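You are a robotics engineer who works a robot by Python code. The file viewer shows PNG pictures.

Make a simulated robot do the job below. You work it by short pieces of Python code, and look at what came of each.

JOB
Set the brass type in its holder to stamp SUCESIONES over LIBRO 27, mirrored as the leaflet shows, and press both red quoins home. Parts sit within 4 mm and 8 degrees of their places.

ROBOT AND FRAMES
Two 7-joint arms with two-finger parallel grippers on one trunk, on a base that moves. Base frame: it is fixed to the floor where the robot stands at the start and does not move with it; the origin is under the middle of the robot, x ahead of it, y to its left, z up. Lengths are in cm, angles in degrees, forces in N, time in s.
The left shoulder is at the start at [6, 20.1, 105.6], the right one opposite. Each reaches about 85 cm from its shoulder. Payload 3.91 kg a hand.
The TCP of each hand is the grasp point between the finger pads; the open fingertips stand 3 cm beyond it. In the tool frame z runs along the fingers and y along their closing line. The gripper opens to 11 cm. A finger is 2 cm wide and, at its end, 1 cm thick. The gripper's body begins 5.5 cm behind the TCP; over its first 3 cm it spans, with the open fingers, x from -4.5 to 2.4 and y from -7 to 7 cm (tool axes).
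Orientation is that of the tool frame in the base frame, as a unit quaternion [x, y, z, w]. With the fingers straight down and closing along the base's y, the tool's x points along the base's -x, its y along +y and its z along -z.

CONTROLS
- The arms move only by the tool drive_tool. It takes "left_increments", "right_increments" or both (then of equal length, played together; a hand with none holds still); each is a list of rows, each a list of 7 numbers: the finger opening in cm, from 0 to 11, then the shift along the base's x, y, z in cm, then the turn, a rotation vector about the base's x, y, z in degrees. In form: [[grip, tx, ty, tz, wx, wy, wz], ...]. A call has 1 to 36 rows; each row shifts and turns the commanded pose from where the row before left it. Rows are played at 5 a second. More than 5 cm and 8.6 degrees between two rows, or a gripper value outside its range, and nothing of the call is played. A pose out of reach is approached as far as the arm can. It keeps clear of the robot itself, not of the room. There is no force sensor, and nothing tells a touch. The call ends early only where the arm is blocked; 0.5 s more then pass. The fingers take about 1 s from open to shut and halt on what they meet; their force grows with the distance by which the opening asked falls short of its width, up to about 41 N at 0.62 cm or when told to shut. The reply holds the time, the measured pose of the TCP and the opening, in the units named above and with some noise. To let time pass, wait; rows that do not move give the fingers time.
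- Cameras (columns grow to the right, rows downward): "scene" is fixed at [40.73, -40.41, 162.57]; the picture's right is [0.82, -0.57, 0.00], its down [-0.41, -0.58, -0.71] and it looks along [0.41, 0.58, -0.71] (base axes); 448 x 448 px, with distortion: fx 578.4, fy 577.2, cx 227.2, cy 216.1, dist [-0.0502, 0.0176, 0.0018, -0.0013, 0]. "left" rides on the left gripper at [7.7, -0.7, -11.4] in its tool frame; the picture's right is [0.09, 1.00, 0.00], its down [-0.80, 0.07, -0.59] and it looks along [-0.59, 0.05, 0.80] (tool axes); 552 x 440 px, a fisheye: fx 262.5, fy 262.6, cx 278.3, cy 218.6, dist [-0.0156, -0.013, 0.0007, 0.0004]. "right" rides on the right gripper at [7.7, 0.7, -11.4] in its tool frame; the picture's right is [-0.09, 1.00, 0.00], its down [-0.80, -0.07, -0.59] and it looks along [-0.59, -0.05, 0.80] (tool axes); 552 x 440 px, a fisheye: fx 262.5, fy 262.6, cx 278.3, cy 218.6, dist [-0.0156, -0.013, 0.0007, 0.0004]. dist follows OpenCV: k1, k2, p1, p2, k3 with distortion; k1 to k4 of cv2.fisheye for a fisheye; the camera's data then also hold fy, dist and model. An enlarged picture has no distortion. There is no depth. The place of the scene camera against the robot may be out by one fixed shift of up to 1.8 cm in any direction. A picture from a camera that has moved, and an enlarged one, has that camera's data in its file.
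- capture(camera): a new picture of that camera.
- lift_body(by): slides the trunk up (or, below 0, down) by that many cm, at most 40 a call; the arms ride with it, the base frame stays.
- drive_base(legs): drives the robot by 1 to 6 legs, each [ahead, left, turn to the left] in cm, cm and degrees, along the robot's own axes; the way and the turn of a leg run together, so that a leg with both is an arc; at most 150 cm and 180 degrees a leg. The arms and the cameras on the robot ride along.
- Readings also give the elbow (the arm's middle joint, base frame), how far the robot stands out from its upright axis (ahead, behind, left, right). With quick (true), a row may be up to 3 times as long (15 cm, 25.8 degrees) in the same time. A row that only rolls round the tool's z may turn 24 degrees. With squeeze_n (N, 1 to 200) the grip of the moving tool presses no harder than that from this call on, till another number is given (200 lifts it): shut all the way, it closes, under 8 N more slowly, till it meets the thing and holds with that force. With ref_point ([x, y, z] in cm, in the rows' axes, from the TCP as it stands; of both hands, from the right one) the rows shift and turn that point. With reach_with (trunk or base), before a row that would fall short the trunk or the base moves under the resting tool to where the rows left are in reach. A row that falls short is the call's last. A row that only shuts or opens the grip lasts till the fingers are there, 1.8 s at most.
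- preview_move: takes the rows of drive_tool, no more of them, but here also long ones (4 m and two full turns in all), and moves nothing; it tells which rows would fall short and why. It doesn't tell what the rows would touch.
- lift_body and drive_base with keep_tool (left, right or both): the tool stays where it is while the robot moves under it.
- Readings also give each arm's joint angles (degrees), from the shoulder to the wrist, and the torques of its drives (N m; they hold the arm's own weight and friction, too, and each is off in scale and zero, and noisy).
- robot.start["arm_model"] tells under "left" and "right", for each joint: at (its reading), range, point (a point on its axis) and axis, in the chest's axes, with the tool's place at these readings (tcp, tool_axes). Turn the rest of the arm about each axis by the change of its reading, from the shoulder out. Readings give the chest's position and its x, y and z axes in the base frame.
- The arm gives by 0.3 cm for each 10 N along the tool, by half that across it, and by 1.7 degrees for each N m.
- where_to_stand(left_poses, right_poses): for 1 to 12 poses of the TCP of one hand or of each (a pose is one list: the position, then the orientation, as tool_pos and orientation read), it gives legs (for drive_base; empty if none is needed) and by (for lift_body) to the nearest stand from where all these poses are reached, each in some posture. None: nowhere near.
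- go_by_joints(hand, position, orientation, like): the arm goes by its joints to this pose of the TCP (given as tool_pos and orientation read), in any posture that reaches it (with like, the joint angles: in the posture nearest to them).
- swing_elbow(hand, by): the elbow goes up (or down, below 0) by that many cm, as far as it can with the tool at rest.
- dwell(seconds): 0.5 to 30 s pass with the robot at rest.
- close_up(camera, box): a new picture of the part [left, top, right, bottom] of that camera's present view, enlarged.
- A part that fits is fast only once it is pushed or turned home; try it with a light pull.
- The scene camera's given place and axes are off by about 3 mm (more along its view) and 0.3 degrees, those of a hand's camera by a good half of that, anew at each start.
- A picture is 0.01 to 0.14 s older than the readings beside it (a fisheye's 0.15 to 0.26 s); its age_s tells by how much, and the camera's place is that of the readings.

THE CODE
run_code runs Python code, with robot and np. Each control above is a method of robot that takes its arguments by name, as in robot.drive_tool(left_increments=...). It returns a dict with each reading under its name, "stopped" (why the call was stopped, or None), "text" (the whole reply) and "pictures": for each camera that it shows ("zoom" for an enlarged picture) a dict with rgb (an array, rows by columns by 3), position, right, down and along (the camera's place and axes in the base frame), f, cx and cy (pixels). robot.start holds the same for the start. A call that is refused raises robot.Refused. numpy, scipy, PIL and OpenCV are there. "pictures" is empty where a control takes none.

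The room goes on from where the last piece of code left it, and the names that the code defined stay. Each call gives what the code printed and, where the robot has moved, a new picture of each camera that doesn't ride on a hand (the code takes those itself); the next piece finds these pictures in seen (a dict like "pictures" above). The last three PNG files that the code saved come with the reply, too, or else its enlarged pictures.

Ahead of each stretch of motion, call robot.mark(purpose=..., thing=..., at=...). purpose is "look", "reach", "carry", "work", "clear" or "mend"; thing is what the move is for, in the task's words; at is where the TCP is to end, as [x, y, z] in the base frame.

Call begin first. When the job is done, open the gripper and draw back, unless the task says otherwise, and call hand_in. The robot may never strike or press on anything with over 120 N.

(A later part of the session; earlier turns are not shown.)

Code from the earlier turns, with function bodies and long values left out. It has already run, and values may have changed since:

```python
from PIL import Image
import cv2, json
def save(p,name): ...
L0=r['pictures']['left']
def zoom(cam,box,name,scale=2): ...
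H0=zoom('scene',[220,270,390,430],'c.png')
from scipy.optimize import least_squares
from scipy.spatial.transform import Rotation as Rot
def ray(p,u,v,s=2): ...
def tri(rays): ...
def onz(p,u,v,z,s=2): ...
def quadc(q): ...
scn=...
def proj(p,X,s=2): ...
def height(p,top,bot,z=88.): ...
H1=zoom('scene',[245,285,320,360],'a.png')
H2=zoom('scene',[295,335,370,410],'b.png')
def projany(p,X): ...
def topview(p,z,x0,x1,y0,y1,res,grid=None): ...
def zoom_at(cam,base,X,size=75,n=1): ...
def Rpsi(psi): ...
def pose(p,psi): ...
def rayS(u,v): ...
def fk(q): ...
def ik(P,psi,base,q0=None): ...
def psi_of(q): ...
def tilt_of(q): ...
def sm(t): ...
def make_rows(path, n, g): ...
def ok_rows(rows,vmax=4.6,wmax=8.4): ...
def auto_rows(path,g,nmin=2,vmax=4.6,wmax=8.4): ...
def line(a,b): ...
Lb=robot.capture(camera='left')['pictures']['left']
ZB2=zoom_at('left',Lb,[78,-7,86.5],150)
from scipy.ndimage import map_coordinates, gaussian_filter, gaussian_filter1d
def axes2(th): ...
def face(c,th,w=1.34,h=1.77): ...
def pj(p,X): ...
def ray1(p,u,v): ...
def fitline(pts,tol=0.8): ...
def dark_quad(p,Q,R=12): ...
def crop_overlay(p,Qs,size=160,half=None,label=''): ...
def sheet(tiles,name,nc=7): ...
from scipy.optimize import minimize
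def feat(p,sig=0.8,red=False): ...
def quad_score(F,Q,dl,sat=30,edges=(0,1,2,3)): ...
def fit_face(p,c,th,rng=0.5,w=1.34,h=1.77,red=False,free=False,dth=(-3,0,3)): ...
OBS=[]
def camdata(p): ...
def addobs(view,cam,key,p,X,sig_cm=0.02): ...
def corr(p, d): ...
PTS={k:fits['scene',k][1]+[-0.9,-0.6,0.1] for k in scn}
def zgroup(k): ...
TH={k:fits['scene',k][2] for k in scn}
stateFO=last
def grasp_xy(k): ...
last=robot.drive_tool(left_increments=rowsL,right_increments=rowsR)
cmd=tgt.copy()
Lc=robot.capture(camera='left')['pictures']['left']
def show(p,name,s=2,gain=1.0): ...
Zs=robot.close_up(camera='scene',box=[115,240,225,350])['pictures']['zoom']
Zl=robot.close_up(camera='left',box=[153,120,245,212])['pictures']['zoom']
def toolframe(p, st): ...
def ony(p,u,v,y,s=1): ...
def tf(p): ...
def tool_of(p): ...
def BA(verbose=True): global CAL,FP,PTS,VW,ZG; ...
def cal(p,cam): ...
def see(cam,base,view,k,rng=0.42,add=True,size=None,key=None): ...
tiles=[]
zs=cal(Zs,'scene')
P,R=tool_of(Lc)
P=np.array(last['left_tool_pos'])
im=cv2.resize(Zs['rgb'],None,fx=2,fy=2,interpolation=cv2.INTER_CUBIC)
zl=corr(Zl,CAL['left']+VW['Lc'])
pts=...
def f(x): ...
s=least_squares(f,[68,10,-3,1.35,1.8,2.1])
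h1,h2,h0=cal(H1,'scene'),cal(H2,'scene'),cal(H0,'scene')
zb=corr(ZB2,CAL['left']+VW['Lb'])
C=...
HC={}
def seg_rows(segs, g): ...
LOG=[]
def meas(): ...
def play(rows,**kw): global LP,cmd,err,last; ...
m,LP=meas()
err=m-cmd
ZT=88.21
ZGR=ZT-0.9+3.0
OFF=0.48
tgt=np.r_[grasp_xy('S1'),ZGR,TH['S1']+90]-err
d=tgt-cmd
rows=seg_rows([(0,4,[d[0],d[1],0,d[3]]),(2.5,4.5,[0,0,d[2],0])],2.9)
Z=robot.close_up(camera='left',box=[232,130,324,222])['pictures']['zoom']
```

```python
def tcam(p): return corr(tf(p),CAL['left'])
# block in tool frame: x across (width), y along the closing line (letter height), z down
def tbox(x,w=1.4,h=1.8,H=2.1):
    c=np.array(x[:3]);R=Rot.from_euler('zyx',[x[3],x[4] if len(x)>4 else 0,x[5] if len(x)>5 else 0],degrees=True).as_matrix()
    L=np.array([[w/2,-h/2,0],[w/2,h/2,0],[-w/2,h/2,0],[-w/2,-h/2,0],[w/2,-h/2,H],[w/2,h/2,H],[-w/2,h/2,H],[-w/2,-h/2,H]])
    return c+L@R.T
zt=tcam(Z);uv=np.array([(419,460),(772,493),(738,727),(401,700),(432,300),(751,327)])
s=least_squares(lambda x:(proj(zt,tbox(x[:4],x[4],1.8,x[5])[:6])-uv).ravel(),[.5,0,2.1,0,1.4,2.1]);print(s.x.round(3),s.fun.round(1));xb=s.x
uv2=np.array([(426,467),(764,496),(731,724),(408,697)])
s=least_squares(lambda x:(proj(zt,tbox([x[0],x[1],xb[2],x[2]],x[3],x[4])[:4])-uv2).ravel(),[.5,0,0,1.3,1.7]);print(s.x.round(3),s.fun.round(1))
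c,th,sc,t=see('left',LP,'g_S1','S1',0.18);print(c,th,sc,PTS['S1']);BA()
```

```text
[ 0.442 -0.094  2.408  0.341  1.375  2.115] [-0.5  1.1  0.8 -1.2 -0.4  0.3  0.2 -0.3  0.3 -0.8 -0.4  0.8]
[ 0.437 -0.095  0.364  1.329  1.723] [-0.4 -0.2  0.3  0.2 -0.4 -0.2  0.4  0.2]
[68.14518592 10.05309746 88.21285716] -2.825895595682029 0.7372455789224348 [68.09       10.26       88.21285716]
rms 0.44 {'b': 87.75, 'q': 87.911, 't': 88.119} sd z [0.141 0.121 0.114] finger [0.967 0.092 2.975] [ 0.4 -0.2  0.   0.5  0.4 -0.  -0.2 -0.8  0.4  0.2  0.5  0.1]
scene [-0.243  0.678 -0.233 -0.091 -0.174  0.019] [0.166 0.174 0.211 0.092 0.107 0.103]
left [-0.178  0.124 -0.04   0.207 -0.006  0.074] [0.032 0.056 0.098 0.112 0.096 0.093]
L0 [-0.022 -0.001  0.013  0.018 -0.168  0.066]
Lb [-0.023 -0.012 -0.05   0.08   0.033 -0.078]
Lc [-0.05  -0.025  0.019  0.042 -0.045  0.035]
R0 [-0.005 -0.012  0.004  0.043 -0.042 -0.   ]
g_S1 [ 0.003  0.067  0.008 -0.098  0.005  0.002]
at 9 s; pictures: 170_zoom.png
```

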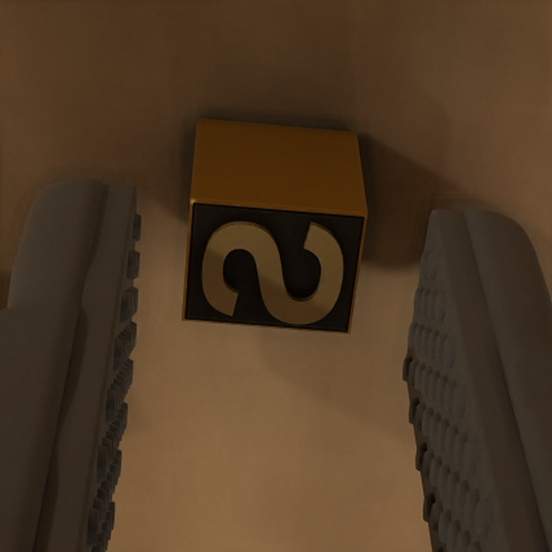

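```python
def holder_from_corners():
    h1,h2=cal(H1,'scene'),cal(H2,'scene');zb=corr(ZB2,CAL['left']+VW['Lb'])
    O={'far_nl':(h1,301,249,849,531),'far_fl':(h1,448,137,873,610),'far_nr':(h2,648,477,329,667),'far_fr':(h2,800,341,369,739),
    'near_nl':(h1,125,507,753,404),'near_fl':(h1,280,384,781,489),'near_nr':(h2,314,625,302,529),'near_fr':(h2,471,483,344,609)}
    def pt(x,k):
        up,lf=axes2(x[3]);far=k[0]=='f'
        return x[:3]+up*((1 if far else -1)*x[4]/2+(1 if k[-2]=='f' else -1)*x[5]/2)+lf*(1 if k[-1]=='l' else -1)*(x[6] if far else x[7])/2
    s=least_squares(lambda x:np.ravel([np.r_[proj(o[0],pt(x,k))[0]-o[1:3],proj(zb,pt(x,k))[0]-o[3:5]] for k,o in O.items()]),[77,-7,86.8,6,4.6,2.8,16.5,13.7])
    print(s.x.round(3),s.fun.std());return s.x
HX=holder_from_corners()
h2=cal(H2,'scene');h1=cal(H1,'scene')
print('wall h',height(h2,(648,477),(642,512),HX[2]),height(h2,(314,625),(308,659),HX[2]),height(h1,(125,507),(124,542),HX[2]),height(h1,(301,249),(299,287),HX[2]))
def hloc(X): up,lf=axes2(HX[3]);d=np.array(X)-HX[:3];return np.array([d@up,d@lf,d[2]])
for nm,p,uv in (('far end wall R inner',h2,(651,432)),('',h2,(745,347)),('outer',h2,(674,454)),('far L inner',h1,(349,252)),('',h1,(446,177)),('outer',h1,(328,231)),('near R inner',h2,(318,579)),('',h2,(414,489)),('near L inner',h1,(175,506)),('',h1,(277,426))):
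    print(nm,hloc(onz(p,*uv,HX[2])).round(2))
robot.mark(purpose='reach',thing='brass type S',at=list(map(float,(cmd+err)[:3])))
play([[0,0,0,0,0,0,0]],squeeze_n=20)
Z=robot.close_up(camera='left',box=[232,130,324,222])['pictures']['zoom'];show(Z,'a.png',gain=1.4)
```

```text
[77.391 -7.679 86.799  6.482  4.579  2.846 16.531 13.722] 1.1724497523501412
wall h (np.float64(0.8200000000000001), np.float64(3.935746110377312)) (np.float64(0.8200000000000001), np.float64(1.7007535107950256)) (np.float64(0.8), np.float64(0.97849304580721)) (np.float64(0.86), np.float64(1.1898487217177418))
far end wall R inner [ 1.35 -7.87  0.  ]
 [ 3.15 -7.88  0.  ]
outer [ 1.33 -8.25  0.  ]
far L inner [1.34 7.8  0.  ]
 [3.21 7.81 0.  ]
outer [1.37 8.23 0.  ]
near R inner [-3.22 -6.48  0.  ]
 [-1.43 -6.45  0.  ]
near L inner [-3.23  6.42  0.  ]
 [-1.35  6.43  0.  ]
t 10.0 rows 1 stop None at [68.24 10.7  90.41 87.53] err [-0.09  0.01  0.1   0.06] tilt [-0.17 -0.16] gap 1.7 tq [-4.13, -10.57, 1.33, -4.59, 0.11, 0.06, -0.07]
at 10 s; pictures: scene, a.png
```

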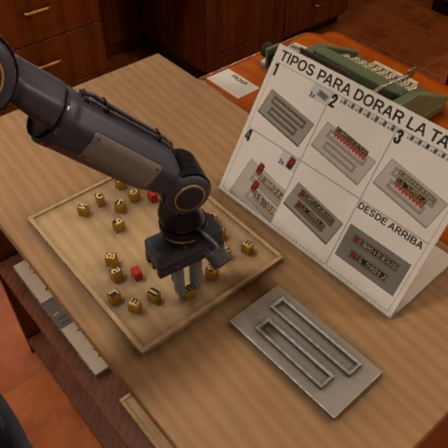

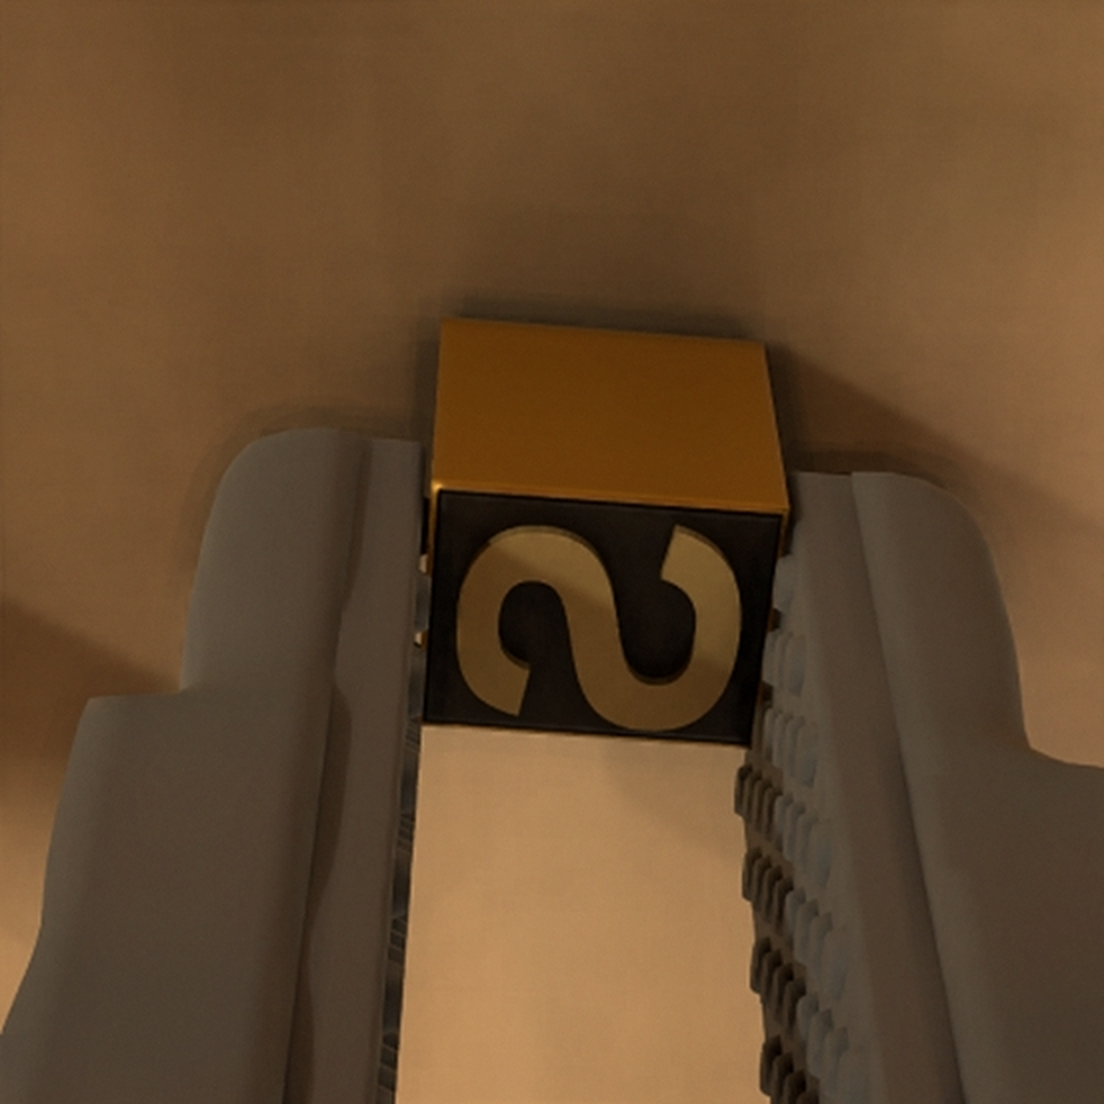

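```python
OBS[:]=[o for o in OBS if o['view']!='g_S1']
DW,DH,BW,BH,BHT=1.329,1.723,1.375,1.8,2.11
def chroma(p,sig=0.8):
    im=gaussian_filter(p['rgb'].astype(float),(sig,sig,0));return 100*(im[...,0]-im[...,2])/(im[...,0]+im[...,2]+10)
def lum(p,sig=0.8): return gaussian_filter(p['rgb'].astype(float).mean(2),sig)
def nm(f,x,st):
    x=np.array(x,float);r=minimize(f,x,method='Nelder-Mead',options=dict(initial_simplex=x+np.vstack([np.zeros(len(x)),np.diag(st)]),xatol=5e-4,fatol=1e-5,maxiter=1500));return r.x,r.fun
HB=[232,130,324,222]
def fit_held(Z,x0,H=BHT,side=True,rng=0.3,fixz=False):
    zt=tcam(Z)
    def sc(x,K,dl):
        s=quad_score(K,pj(zt,tbox(x,DW,DH,H)[:4]),dl,40)
        if side:
            B=pj(zt,tbox(x,BW,BH,H));s+=0.75*quad_score(-K,B[[0,1,5,4]],dl,40,edges=(1,2,3))
        return -s
    K=chroma(Z,2.5);best=(9,)
    for dx in np.arange(-rng,rng+.01,0.04):
        for dy in np.arange(-rng,rng+.01,0.05):
            x=np.array(x0,float)+[dx,dy,0,0];s=sc(x,K,3.5)
            if s<best[0]:best=(s,x)
    x=best[1]
    for K,dl in((K,3.5),(chroma(Z,1.0),1.5),(chroma(Z,0.8),1.2)):
        if fixz:
            y,f=nm(lambda y:sc([y[0],y[1],x0[2],y[2]],K,dl),x[[0,1,3]],[.02,.02,.7]);x=np.array([y[0],y[1],x0[2],y[2]])
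        else: x,f=nm(lambda x:sc(x,K,dl),x,[.03,.02,.06,.7])
    B=pj(zt,tbox(x,BW,BH,H))
    return x,-f,crop_overlay(Z,[pj(zt,tbox(x,DW,DH,H)[:4]),B[[0,1,5,4]]],size=400,half=230)
held,s,t=fit_held(Z,[0.45,0,2.2,0]);print(held.round(3),s);Image.fromarray(t).save('b.png')
P,R=tool_of(LP);print('top z',last['left_tool_pos'][2]-held[2],P[2]-held[2])
z=zoom_at('left',cal(LP,'left'),PTS['S1'],92)
def addpt(view,key,p,Xt):
    OBS.append(dict(view=view,cam='left',key=key,p=camdata(p),uv=pj(tcam(p),np.array(Xt)),sig=0.02*p['f']/15))
addpt('c_S1','S1',Z,held[:3])
for k in('2','R'):
    c,th,s,t=see('left',LP,'c_S1',k,0.3);print(k,(c-PTS[k]).round(2),s)
BA();HX=holder_from_corners()
held,s,t=fit_held(Z,held);print(held.round(3),s)
```

```text
[ 0.3   -0.003  2.445 -0.568] 0.5832304755749673
top z 87.95458513188385 87.98250517914163
2 [0.19 0.08 0.  ] 0.7609812088809904
R [0.22 0.09 0.  ] 0.47169398340688173
rms 0.49 {'b': 87.874, 'q': 88.033, 't': 88.238} sd z [0.136 0.116 0.109] finger [0.967 0.087 2.975] [ 0.3 -0.4 -0.1  0.4  0.4  0.1 -0.3 -0.7  0.4  0.2  0.4  0.1]
scene [-0.317  0.627 -0.158 -0.06  -0.13  -0.026] [0.165 0.174 0.213 0.092 0.107 0.102]
left [-0.175  0.092 -0.029  0.099 -0.002  0.033] [0.033 0.054 0.096 0.105 0.1   0.092]
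L0 [-0.025  0.006  0.02  -0.013 -0.183  0.076]
Lb [-0.014 -0.004 -0.073  0.068  0.073 -0.024]
Lc [-0.07   0.02  -0.008 -0.039 -0.164  0.031]
R0 [-0.003 -0.01   0.004  0.035 -0.038  0.003]
c_S1 [ 0.027 -0.006  0.049 -0.003  0.11  -0.08 ]
[77.426 -7.619 86.915  6.495  4.576  2.844 16.508 13.702] 1.1670375887891924
[ 2.970e-01 -1.000e-03  2.454e+00 -5.620e-01] 0.5964293689696296
at 10 s; pictures: b.png
```

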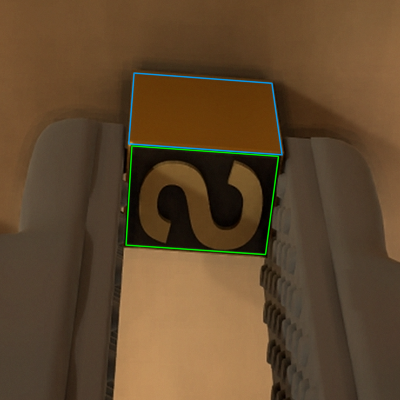

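```python
def fit_held(Z,x0,H=BHT,side=True,rng=0.3,fixz=False):
    zt=tcam(Z)
    def sc(x,K,dl):
        s=quad_score(K,pj(zt,tbox(x,DW,DH,H)[:4]),dl,50)
        if side:
            B=pj(zt,tbox(x,BW,BH,H));s+=0.5*quad_score(-K,B[[0,1,5,4]],dl,50,edges=(1,2,3))
        return -s
    K=feat(Z,2.0);best=(9,)
    for dx in np.arange(-rng,rng+.01,0.04):
        for dy in np.arange(-rng,rng+.01,0.04):
            x=np.array(x0,float)+[dx,dy,0,0];s=sc(x,K,3)
            if s<best[0]:best=(s,x)
    x=best[1]
    for K,dl in((K,3),(feat(Z,1.0),1.5),(feat(Z,0.7),1.0)):
        if fixz or dl==3:
            y,f=nm(lambda y:sc([y[0],y[1],x0[2],y[2]],K,dl),x[[0,1,3]],[.02,.02,.7]);x=np.array([y[0],y[1],x0[2],y[2]])
        else: x,f=nm(lambda x:sc(x,K,dl),x,[.03,.02,.06,.7])
    B=pj(zt,tbox(x,BW,BH,H))
    return x,-f,crop_overlay(Z,[pj(zt,tbox(x,DW,DH,H)[:4]),B[[0,1,5,4]]],size=500,half=170)
for z0 in (2.1,2.3):
  for side in (True,False):
    held,s,t=fit_held(Z,[0.45,0,z0,0],side=side);print(held.round(3),s)
held,s,t=fit_held(Z,[0.45,0,2.2,0]);Image.fromarray(t).save('b.png')
```

```text
[ 0.446 -0.019  2.165 -0.366] 0.5544619073044779
[ 0.466 -0.019  2.129 -0.316] 0.3817424334028354
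[ 0.446 -0.019  2.165 -0.365] 0.5544617716995374
[ 0.466 -0.019  2.129 -0.316] 0.381742372535848
at 10 s; pictures: b.png
```

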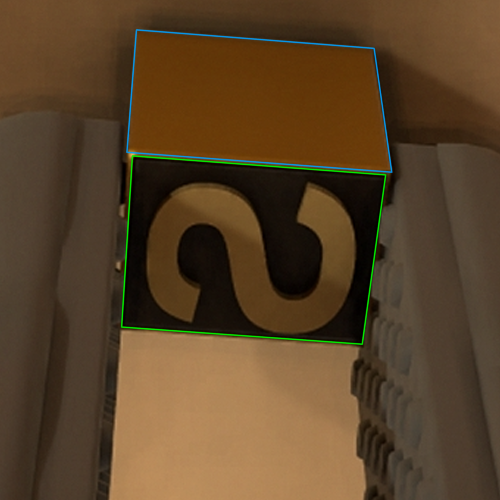

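```python
def hworld(u,l,z=0,hx=None):
    hx=HX if hx is None else hx
    up,lf=axes2(hx[3]);return hx[:3]+up*u+lf*l+[0,0,z]
WALL=0.82
def slot(row,k): return (HX[4]/2,-7.08+1.395*k) if row==0 else (-HX[4]/2,-5.68+1.395*k)
def tool_for(Xtop,held,side):
    psi=HX[3]+side*90+held[3]
    return np.r_[Xtop-Rpsi(psi).as_matrix()@held[:3],psi]
def nrows(d):
    return max(3,np.ceil(1.5*np.hypot(d[0],d[1])/4.2),np.ceil(1.5*abs(d[3])/8.4))
def transfer(tgt,lift,g,nup=4,ndn=4.5,lead=2,trail=2,rest=2):
    # up, over and down as one flowing path; lift = travel height of the TCP (commanded)
    d=tgt-cmd;n=nrows(d)
    segs=[(0,nup,[0,0,lift-cmd[2],0]),(lead,n,[d[0],d[1],0,d[3]]),(lead+n+trail-ndn,ndn,[0,0,tgt[2]-lift,0])]
    rows=seg_rows(segs,g);rows+=[[rows[-1][0],0,0,0,0,0,0]]*rest
    assert ok_rows(rows,5,8.6)
    return rows
def run(rows,**kw):
    if len(rows)>36:
        robot_rows=rows;play(rows[:len(rows)-36+0],**kw);play(rows[len(rows)-36:],**kw)
    else: play(rows,**kw)
err=np.array([-0.14,0.01,0.05,0])
u,l=slot(0,0)
hov=tool_for(hworld(u,l+0.35,0.35+BHT),held,1)
rows=transfer(hov-err,cmd[2]+3.8,0,trail=1.5);print(len(rows),hov)
print(robot.preview_move(left_increments=rows)['text'])
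robot.mark(purpose='carry',thing='brass type S',at=list(map(float,tool_for(hworld(u,l,BHT-WALL),held,1)[:3])))
play(rows)
save(LP,'a.png')
Z=robot.close_up(camera='left',box=HB)['pictures']['zoom'];show(Z,'b.png',gain=1.4)
ZW=robot.close_up(camera='left',box=[208,100,348,240])['pictures']['zoom'];show(ZW,'c.png',gain=1.4)
```

```text
16 [ 80.39505101 -13.60559083  91.54037048  96.12687408]
every row is in reach
t 13.4 rows 16 stop None at [ 80.47 -13.57  91.52  96.13] err [-0.06  0.05  0.03  0.  ] tilt [-0.16 -0.01] gap 1.7 tq [-6.36, -17.11, 0.83, -5.81, 0.03, -0.06, -0.05]
at 13 s; pictures: scene, a.png, b.png, c.png
```

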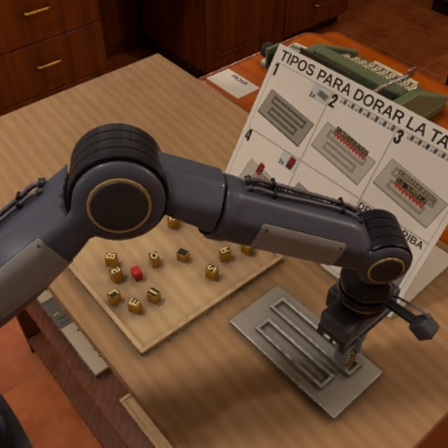

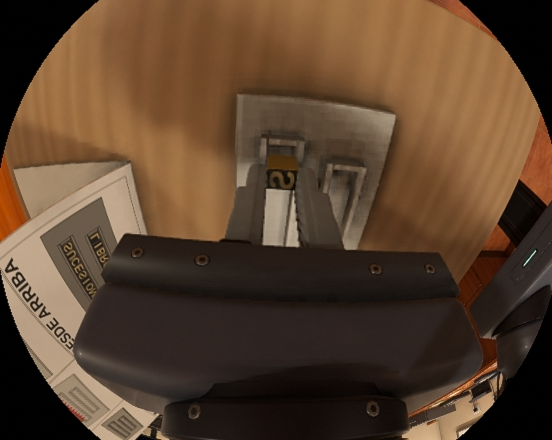

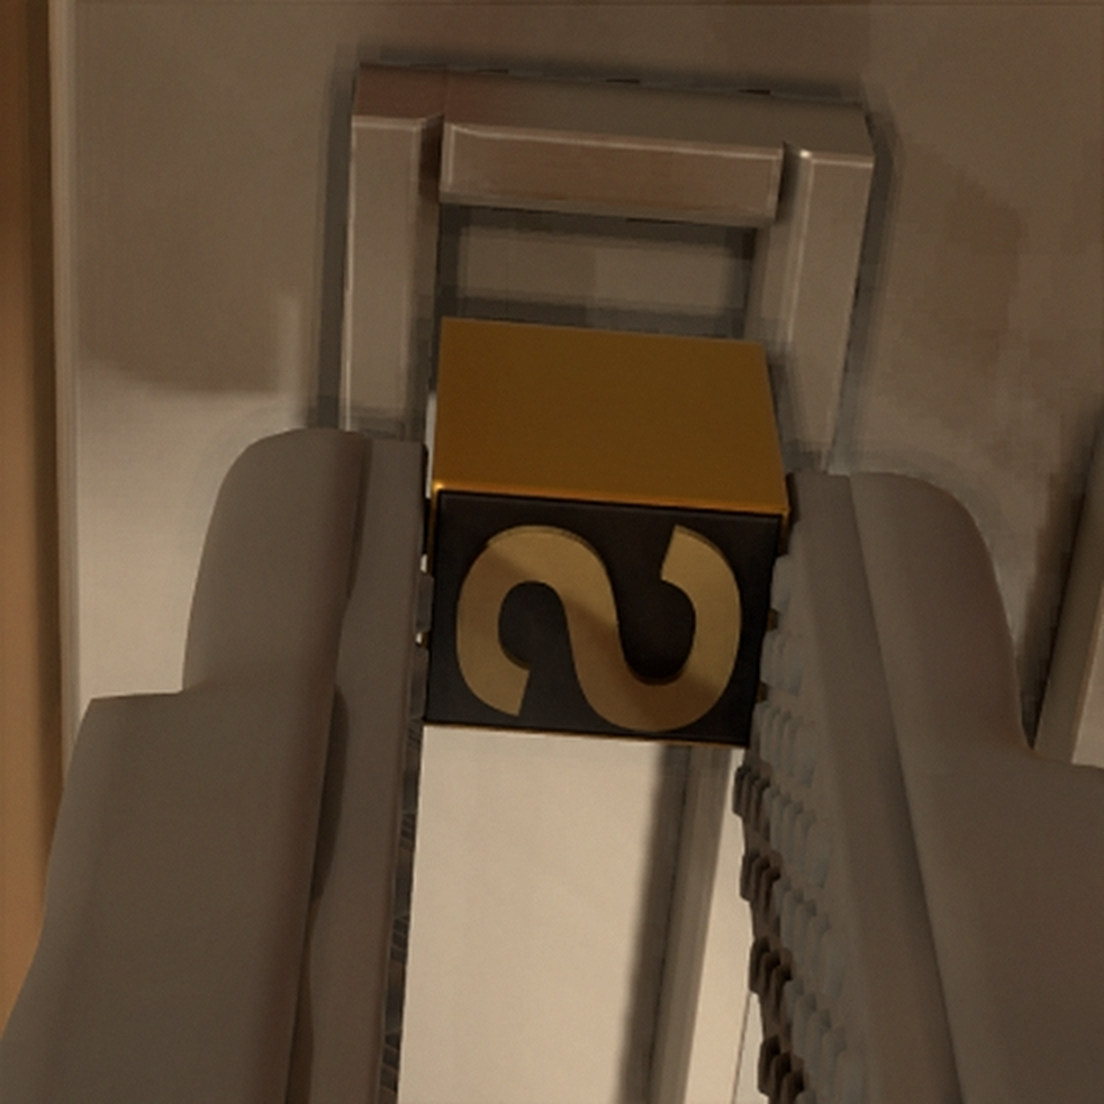

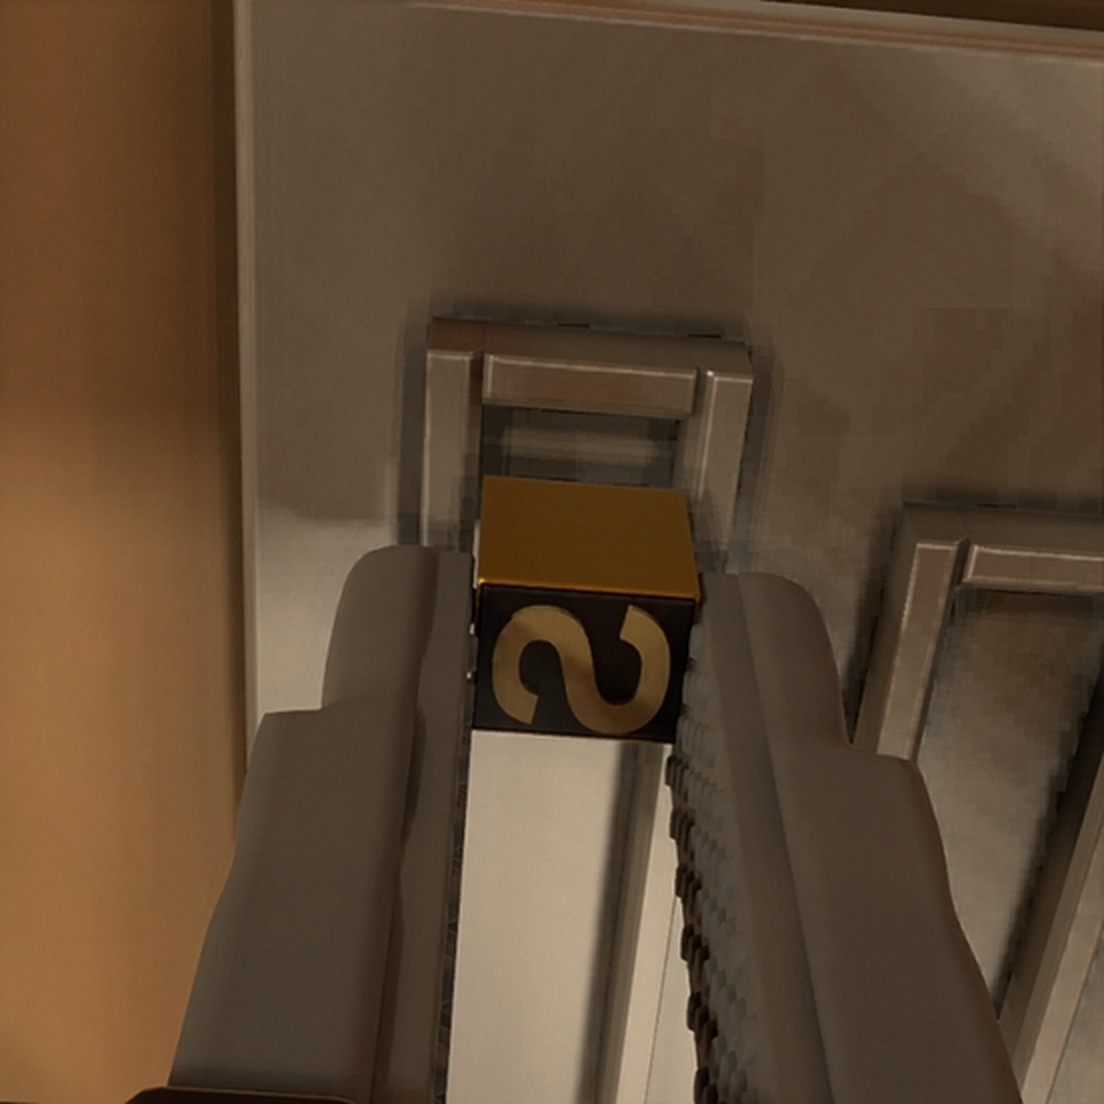

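```python
zc=cal(Z,'left');zw=cal(ZW,'left')
for nm_,p,uv,dz in (('top outer far',zc,(351,117),0),('top outer near',zc,(874,157),0),('bot outer far',zc,(358,63),-WALL),('bot outer near',zc,(864,106),-WALL),
  ('end outer',zc,(444,122),0),('end outer',zc,(783,146),0),('end inner',zc,(440,202),-0.05),('end inner',zc,(775,227),-0.05),('far chamfer top',zc,(405,300),0),('near chamfer top',zc,(792,300),0),('far inner',zc,(437,290),-0.15),('near inner bottom',zc,(748,300),-WALL),('near inner bottom2',zc,(658,1000),-WALL),
  ('near row top outer',zw,(915,541),0),('near row bot',zw,(905,503),-WALL),('near row end',zw,(970,544),0),('end inner',zw,(962,584),-0.05)):
    print(nm_,hloc(onz(p,*uv,HX[2]+dz)).round(3))
h2_,s,t=fit_held(Z,held,rng=0.08);print(h2_.round(3),s)
P,R=tool_of(LP);print('held top',hloc(P+R@held[:3]).round(3),'bottom',hloc(P+R@(held[:3]+[0,0,BHT])).round(3))
ZE=robot.close_up(camera='scene',box=[310,325,384,399])['pictures']['zoom'];show(ZE,'a.png',gain=1.3)
```

```text
top outer far [ 3.777 -8.391  0.   ]
top outer near [ 0.916 -8.399  0.   ]
bot outer far [ 3.781 -8.418 -0.82 ]
bot outer near [ 0.901 -8.404 -0.82 ]
end outer [ 3.273 -8.404  0.   ]
end outer [ 1.421 -8.42   0.   ]
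end inner [ 3.269 -7.939 -0.05 ]
end inner [ 1.402 -7.946 -0.05 ]
far chamfer top [ 3.432 -7.378  0.   ]
near chamfer top [ 1.259 -7.551  0.   ]
far inner [ 3.257 -7.39  -0.15 ]
near inner bottom [ 1.422 -7.205 -0.82 ]
near inner bottom2 [ 1.44  -2.119 -0.82 ]
near row top outer [-0.806 -6.973  0.   ]
near row bot [-0.836 -6.997 -0.82 ]
near row end [-1.321 -6.984  0.   ]
end inner [-1.346 -6.557 -0.05 ]
[ 0.433 -0.018  2.193 -0.355] 0.48107861425799014
held top [ 2.323 -6.747  2.454] bottom [ 2.316 -6.747  0.344]
at 13 s; pictures: a.png
```

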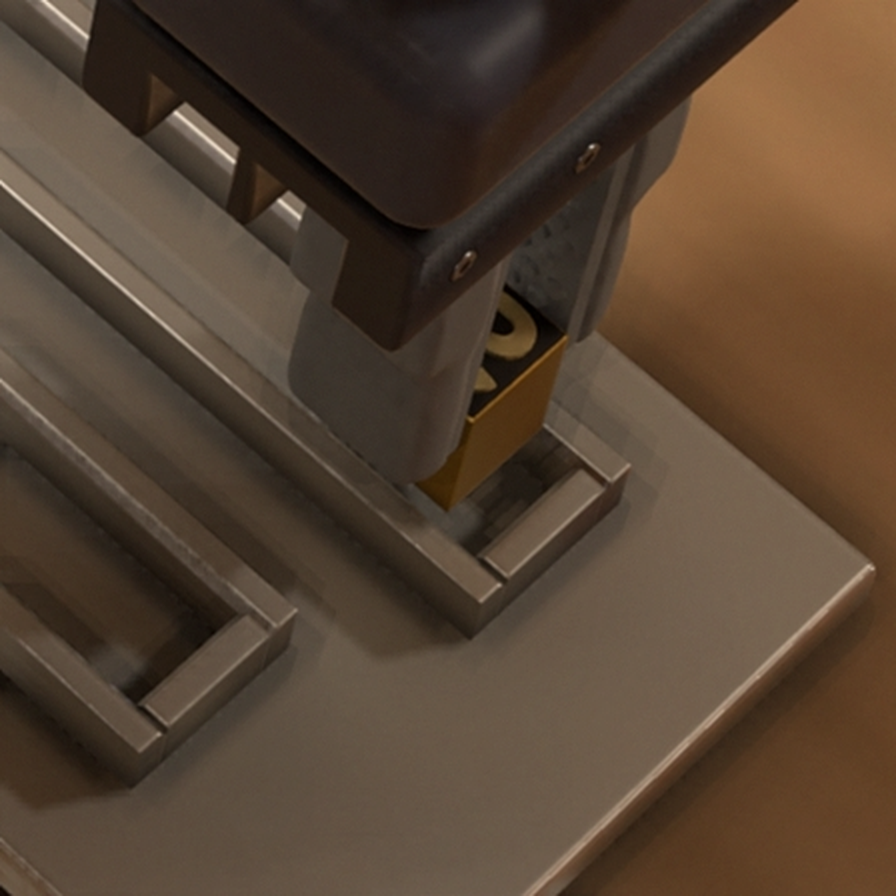

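```python
def insert_rows(du,dl,dz,dpsi=0,g=0):
    up,lf=axes2(HX[3])
    rows=seg_rows([(0,1.5,np.r_[up*du,dpsi]),(0,5,[0,0,dz,0]),(0.5,4.5,np.r_[lf*dl,0])],g)
    return rows+[[g,0,0,0,0,0,0]]*2
play(insert_rows(0.03,-0.42,-1.18))
Z=robot.close_up(camera='left',box=HB)['pictures']['zoom'];show(Z,'b.png',gain=1.4)
h2_,s,t=fit_held(Z,held,rng=0.08,side=False);print(h2_.round(3),s)
ZE=robot.close_up(camera='scene',box=[310,325,384,399])['pictures']['zoom'];show(ZE,'a.png',gain=1.3)
```

```text
t 14.9 rows 7 stop None at [ 80.51 -13.97  90.6   96.19] err [-0.11  0.06  0.29  0.06] tilt [-0.16 -0.01] gap 1.7 tq [-5.72, -14.71, 0.85, -5.25, 0.08, -0.11, -0.06]
[ 0.449 -0.017  2.162 -0.377] 0.3134749179218223
at 15 s; pictures: scene, b.png, a.png
```

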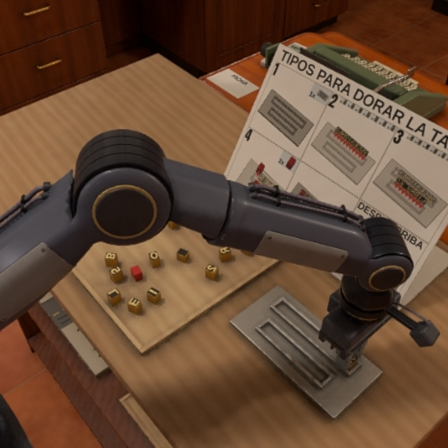

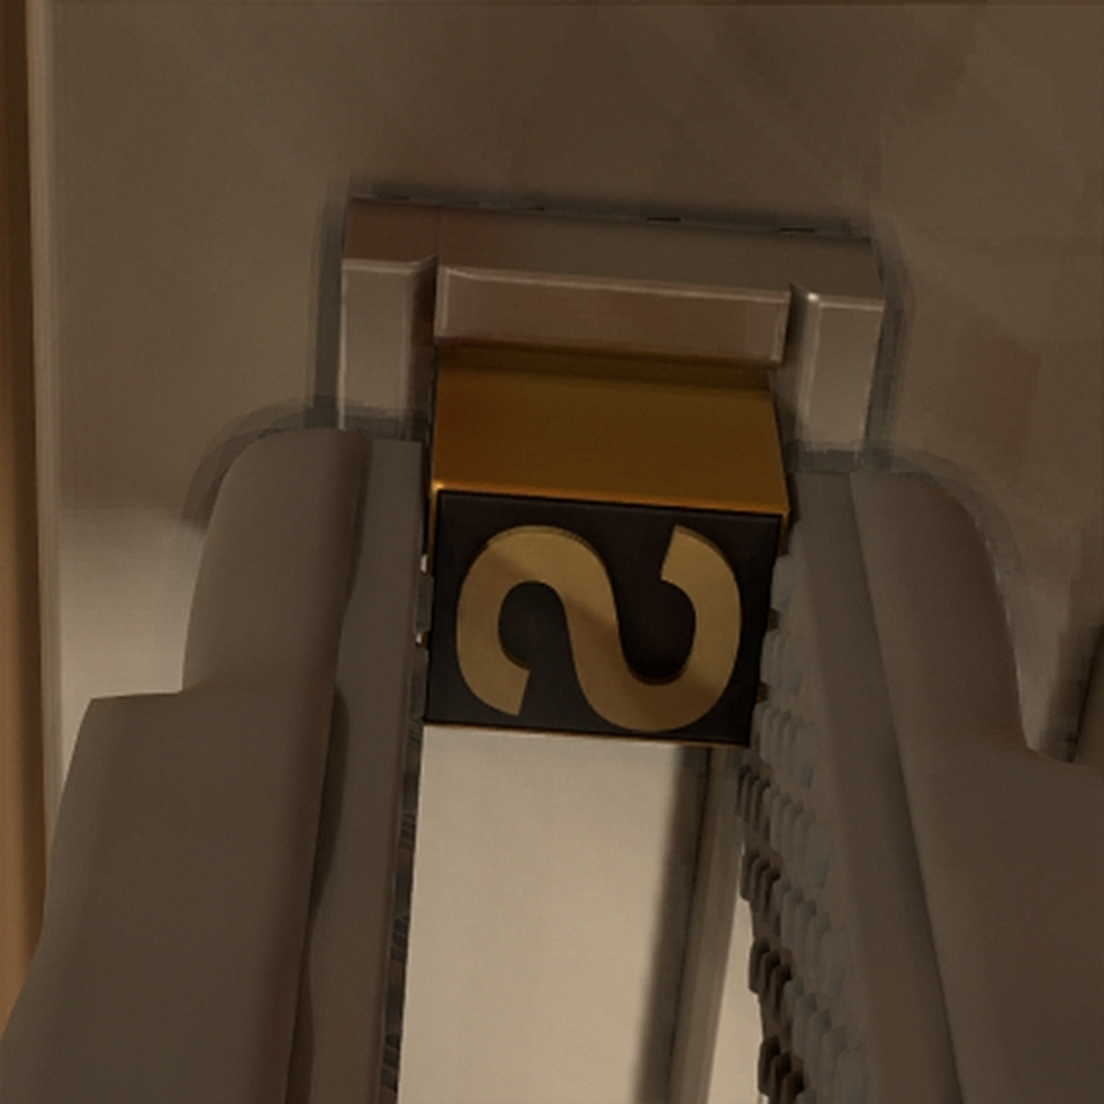

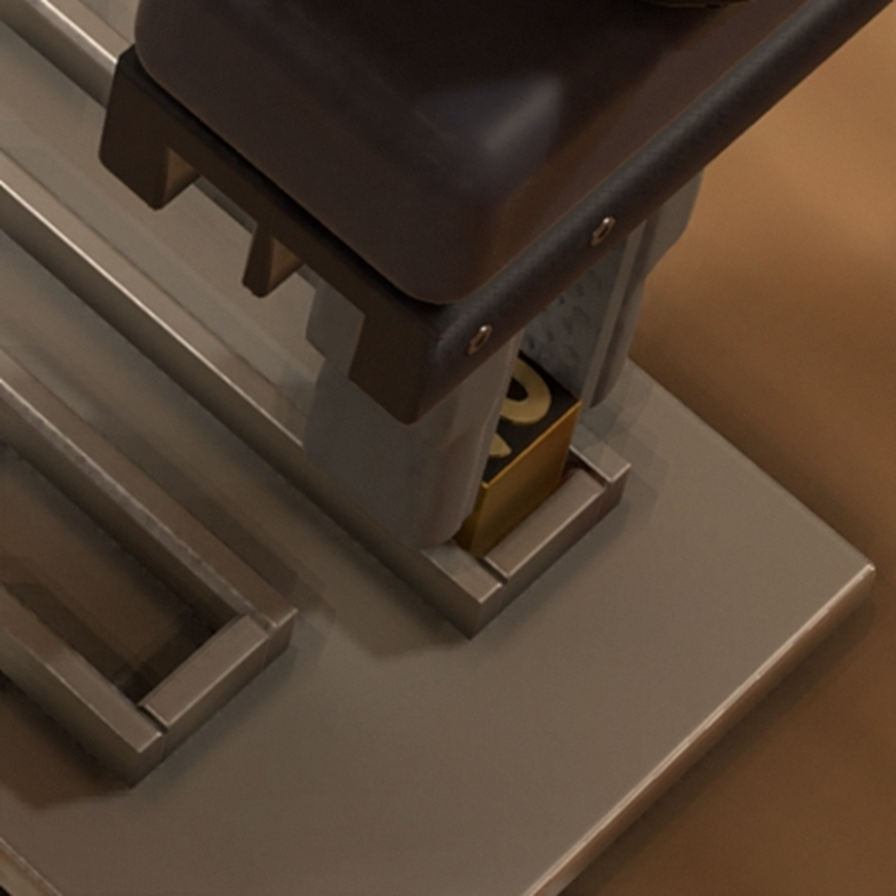

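```python
zt=tcam(Z)
def fit_end(zt,uvs):
    def f(x):
        R=Rot.from_euler('z',x[3],degrees=True).as_matrix()
        L=np.array([[0,-1.43,0],[0,1.43,0],[0,-1.43,x[4]],[0,1.43,x[4]]])
        return (proj(zt,x[:3]+L@R.T)-np.array(uvs)).ravel()
    s=least_squares(f,[1.6,0,3.5,0,0.8]);print(s.x.round(3),s.fun.round(1));return s.x
a=fit_end(zt,[(351,117),(874,157),(358,63),(864,106)])
b=fit_end(zt,[(342,260),(885,300),(351,198),(874,238)])
print(b-a,'block bottom',held[2]+BHT,'plate',b[2]+b[4])
zc=cal(Z,'left')
for uv in((342,260),(885,300),(436,337),(782,362)):print(hloc(onz(zc,*uv,HX[2])).round(3))
ze=cal(ZE,'scene')
# block's top right-face corners in the scene camera against the wall corners
for uv in((484,484),(581,402)):
    for z in(88.2,88.3,88.4,88.5):print(z,hloc(onz(ze,*uv,z)).round(2),end='')
    print()
for uv in((477,604),(630,465)):print(hloc(onz(ze,*uv,HX[2])).round(2))
```

```text
[ 2.121 -0.063  4.547 -0.408  0.857] [-0.7 -1.3  1.5  0.8  0.7  1.4 -1.6 -0.8]
[ 1.718 -0.032  3.531 -0.603  0.882] [-0.2 -0.5  1.6  0.1  0.2  0.5 -1.7 -0.1]
[-0.40244252  0.03118763 -1.01645893 -0.19561882  0.02544418] block bottom 4.275604359416877 plate 4.413022305377341
[ 3.779 -8.276  0.   ]
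[ 0.878 -8.292  0.   ]
[ 3.257 -7.888  0.   ]
[ 1.382 -7.899  0.   ]
88.2 [ 1.43 -7.6   1.29]88.3 [ 1.38 -7.63  1.39]88.4 [ 1.32 -7.66  1.49]88.5 [ 1.26 -7.69  1.59]
88.2 [ 3.19 -7.66  1.29]88.3 [ 3.13 -7.69  1.39]88.4 [ 3.07 -7.71  1.49]88.5 [ 3.01 -7.74  1.59]
[ 0.83 -8.24 -0.  ]
[ 3.72 -8.26  0.  ]
at 15 s; pictures: none, as the robot has not moved
```

```python
def polydist(A,B):
    def sd(P,Q):
        m=1e9
        for p in P:
            for i in range(4):
                a,b=Q[i],Q[(i+1)%4];t=np.clip((p-a)@(b-a)/((b-a)@(b-a)),0,1);m=min(m,np.linalg.norm(p-a-t*(b-a)))
            if cv2.pointPolygonTest(Q.astype(np.float32),(float(p[0]),float(p[1])),False)>0:return -1
        return m
    return min(sd(A,B),sd(B,A))
def clearance(k,th,g,present,off=OFF):
    up,lf=axes2(th);out=[]
    for s in(1,-1):
        F=face(PTS[k]+lf*off+up*s*(g/2+0.55),th,2.0,1.1)[:,:2]
        out+=[(round(polydist(F,face(PTS[j],TH[j],1.4,1.8)[:,:2]),2),j) for j in present if j!=k]
    return min(out)
present=[k for k in scn if k!='S1']
for k in ['U','C','E2','S2','I1','O2','N','E1','S3','L','I2','B','R','O1','_','2','7','Q1','Q2']:
    print(k,PTS[k].round(2),round(TH[k],1),clearance(k,TH[k],2.8,present),clearance(k,TH[k]+180,2.8,present));present.remove(k)
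robot.mark(purpose='clear',thing='brass type S',at=list(map(float,(cmd+err)[:3]+[0,0,2.7])))
play([[2.8,0,0,0,0,0,0]])
Z=robot.close_up(camera='left',box=HB)['pictures']['zoom'];show(Z,'b.png',gain=1.4)
h2_,s,t=fit_held(Z,held+[0,0,-0.2,0],rng=0.12,side=False);print(h2_.round(3),s)
```

```text
U [80.57 22.03 88.24] 264.7 (np.float64(0.17), 'S2') (np.float64(0.17), 'S2')
C [66.07 38.58 88.24] 261.5 (np.float64(0.81), '7') (np.float64(1.04), 'N')
E2 [81.64 12.7  88.24] 287.0 (np.float64(2.01), 'R') (np.float64(1.05), 'R')
S2 [79.7  18.31 88.24] 112.2 (np.float64(1.47), 'R') (np.float64(2.3), 'R')
I1 [63.06 12.87 88.24] 292.1 (np.float64(1.98), 'Q1') (np.float64(1.06), 'E1')
O2 [74.41 25.52 88.24] 10.9 (np.float64(1.6), 'D') (np.float64(1.6), 'D')
N [62.26 37.81 88.24] 303.8 (np.float64(2.83), '7') (np.float64(3.34), '7')
E1 [59.57 12.87 88.24] 296.7 (np.float64(0.45), 'L') (np.float64(0.45), 'L')
S3 [80.92 32.16 88.24] 4.5 (np.float64(2.88), 'Q2') (np.float64(2.95), 'D')
L [57.71 16.33 88.24] 185.3 (np.float64(2.27), 'Q1') (np.float64(1.58), '5')
I2 [75.22 38.26 88.24] 58.2 (np.float64(0.23), 'G') (np.float64(0.32), 'A')
B [60.95 23.73 88.24] 317.3 (np.float64(1.38), '5') (np.float64(0.42), '5')
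R [77.54 13.63 88.24] 168.9 (np.float64(0.93), '2') (np.float64(1.52), '2')
O1 [67.05 19.56 88.24] 260.5 (np.float64(2.31), '_') (np.float64(1.51), 'Q1')
_ [71.59 17.72 87.87] 296.0 (np.float64(2.91), '2') (np.float64(2.91), '2')
2 [73.49 11.63 88.24] 116.1 (np.float64(8.62), 'Q1') (np.float64(9.17), 'Q1')
7 [68.4  34.81 88.24] 25.9 (np.float64(0.16), 'G') (-1, 'G')
Q1 [63.06 18.65 88.03] 266.6 (np.float64(1.55), '5') (np.float64(0.6), '5')
Q2 [74.73 33.72 88.03] 270.2 (np.float64(1.34), 'G') (np.float64(0.38), 'G')
t 15.7 rows 1 stop None at [ 80.46 -13.98  90.34  96.19] err [-0.15  0.04  0.03  0.06] tilt [-0.16 -0.01] gap 2.79 tq [-6.41, -17.47, 0.76, -5.54, 0.03, -0.09, -0.04]
[ 0.396 -0.028  1.947 -0.212] 0.4548523846502992
at 16 s; pictures: scene, b.png
```

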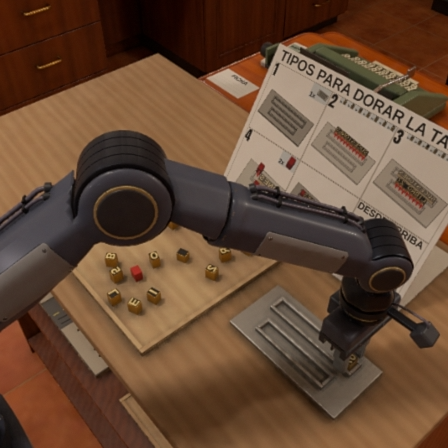

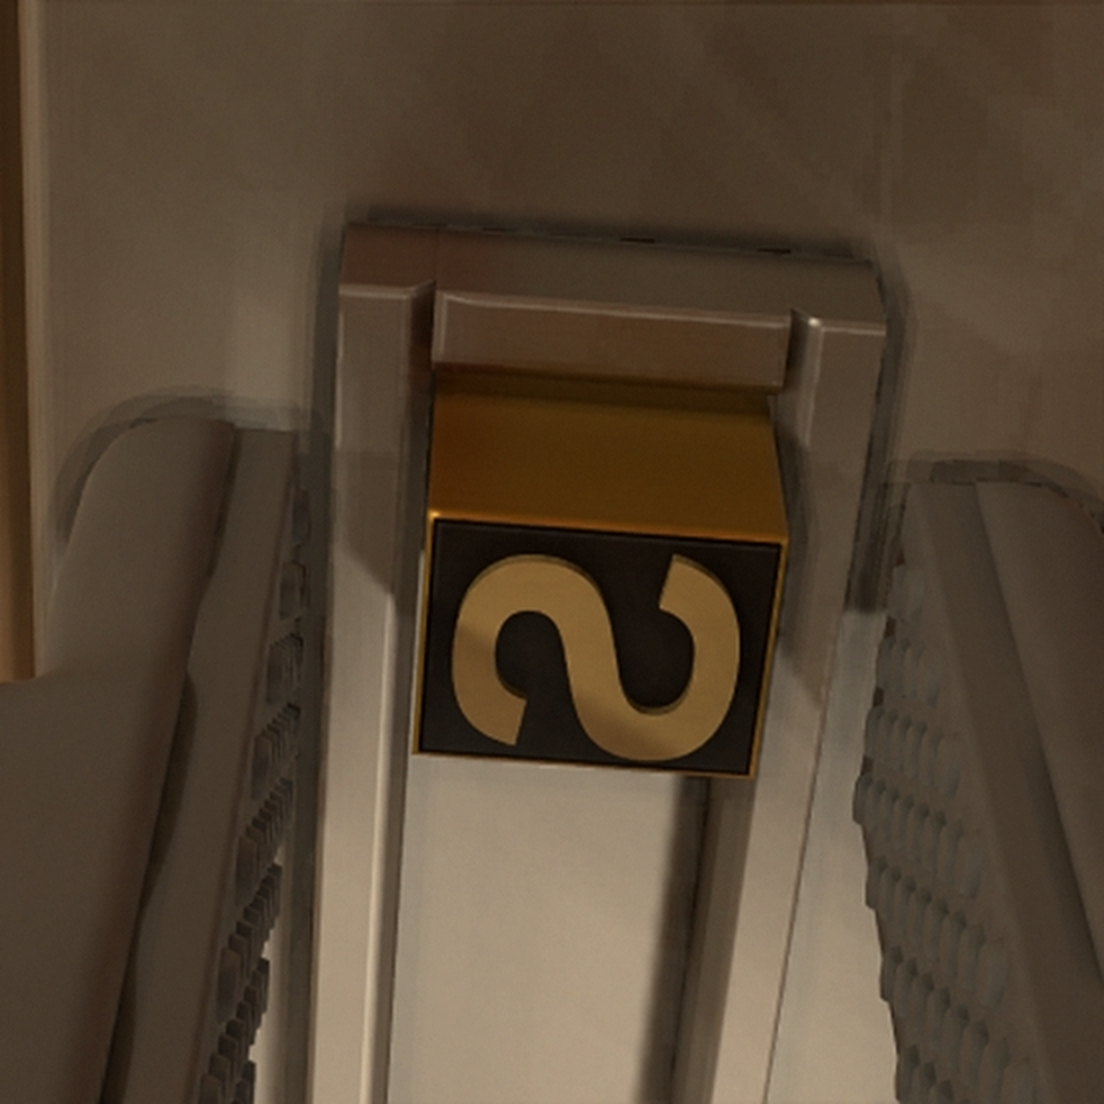

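```python
ZSEAT=88.39;ZT=88.24;ZGR=90.3;ZTRAV=93.3
def ease(t,a):
    # smooth trapezoid, a = share of the time spent speeding up
    t=np.clip(t,0,1);v=1/(1-a)
    ramp=lambda s:v*(s/2-a/(2*np.pi)*np.sin(np.pi*s/a))
    return ramp(t) if t<a else 1-ramp(1-t) if t>1-a else v*(t-a/2)
def seg_rows(segs,g):
    N=int(np.ceil(max(a+n for a,n,d in segs)-1e-9))
    e=lambda t,n: sm(np.clip(t,0,1)) if n<11 else ease(t,4/n)
    P=np.array([sum(np.array(d,float)*e((i-a)/n,n) for a,n,d in segs) for i in range(N+1)])
    return [[float(g(i) if callable(g) else g),*map(float,d[:3]),0.,0.,float(d[3])] for i,d in enumerate(np.diff(P,axis=0))]
def nrows(d):
    m=max(np.hypot(d[0],d[1])/4.2,abs(d[3])/8.4)
    n=max(4,np.ceil(1.5*m))
    return n if n<11 else max(11,np.ceil(m+4))
def wrap(a): return (a+180)%360-180
ROW=[['S1'],[]];PLACED={'S1':np.array([2.33,-7.17])}
present=[k for k in scn if k!='S1']
def dims(k): return (1.41,1.82) if k[0]=='Q' else (DW,DH)
def look_piece(k,X,th,rng=0.36):
    z=zoom_at('left',cal(LP,'left'),X,92);zc=cal(z,'left');w,h=dims(k)
    c,t,s,w,h=fit_face(zc,X,th,rng,w=w,h=h,red=k[0]=='Q')
    return c,t,s,crop_overlay(zc,[pj(zc,face(c,t,w,h))],size=260,label=k+' %.2f'%s)
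def grasp_pose(k,psi,c=None,th=None):
    c=PTS[k] if c is None else c;th=TH[k] if th is None else th
    z=ZGR-(0.05 if k=='_' or k[0]=='Q' else 0)
    return np.r_[(c+axes2(th)[1]*OFF)[:2],z,psi+wrap(2*(th+90-psi))/2]
def reach(k,psi,name,g=2.8,hover=False):
    global err
    tgt=grasp_pose(k,psi);robot.mark(purpose='reach',thing=name,at=list(map(float,tgt[:3])))
    e=np.array([-0.12,0.02,0.03,0])
    if hover: rows=transfer(tgt+[0,0,1.6,0]-e,ZTRAV,lambda i:2.8 if i<3 else g,ndn=4,trail=0.5,rest=2)
    else: rows=transfer(tgt-e,ZTRAV,lambda i:2.8 if i<3 else g,rest=1)
    pv=robot.preview_move(left_increments=rows[-36:] if len(rows)<=36 else rows[:36])['text']
    assert 'every row is in reach' in pv,pv
    run(rows)
def offset_to(k,psi):
    P,R=tool_of(LP);zoff=P[2]-(cmd+err)[2]
    c,t,s,tile=look_piece(k,PTS[k]+[0,0,zoff],TH[k])
    gp=grasp_pose(k,psi,c,t);d=np.r_[gp[:2]-P[:2],gp[2]-(cmd+err)[2],wrap(gp[3]-psi_of(Rot.from_matrix(R).as_quat()))]
    print(k,'seen-map',(c-PTS[k]).round(2),round(t-TH[k],1),'score',round(s,2),'in tool',(R.T@(c-P)).round(2),'to go',d.round(2))
    return d,s,tile
reach('U',-5.3,'brass type U',g=2.5,hover=True)
d,s,tile=offset_to('U',-5.3)
c,t,s2,tile2=look_piece('S2',PTS['S2'],TH['S2']);print((c-PTS['S2']).round(2),s2)
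Image.fromarray(np.hstack([tile,tile2])).save('a.png')
show(robot.close_up(camera='left',box=[198,90,358,250])['pictures']['zoom'],'b.png',gain=1.3)
```

```text
t 20.2 rows 22 stop None at [81.09 22.01 91.9  -5.26] err [-0.08  0.04  0.03  0.02] tilt [-0.11  0.01] gap 2.48 tq [-5.0, -16.87, 2.04, -5.13, 0.02, 0.0, -0.01]
U seen-map [0.13 0.   0.01] 0.3 score 0.82 in tool [0.39 0.06 3.66] to go [ 0.09  0.05 -1.6   0.25]
[0.16 0.02 0.  ] 0.8235350101603718
at 20 s; pictures: scene, a.png, b.png
```

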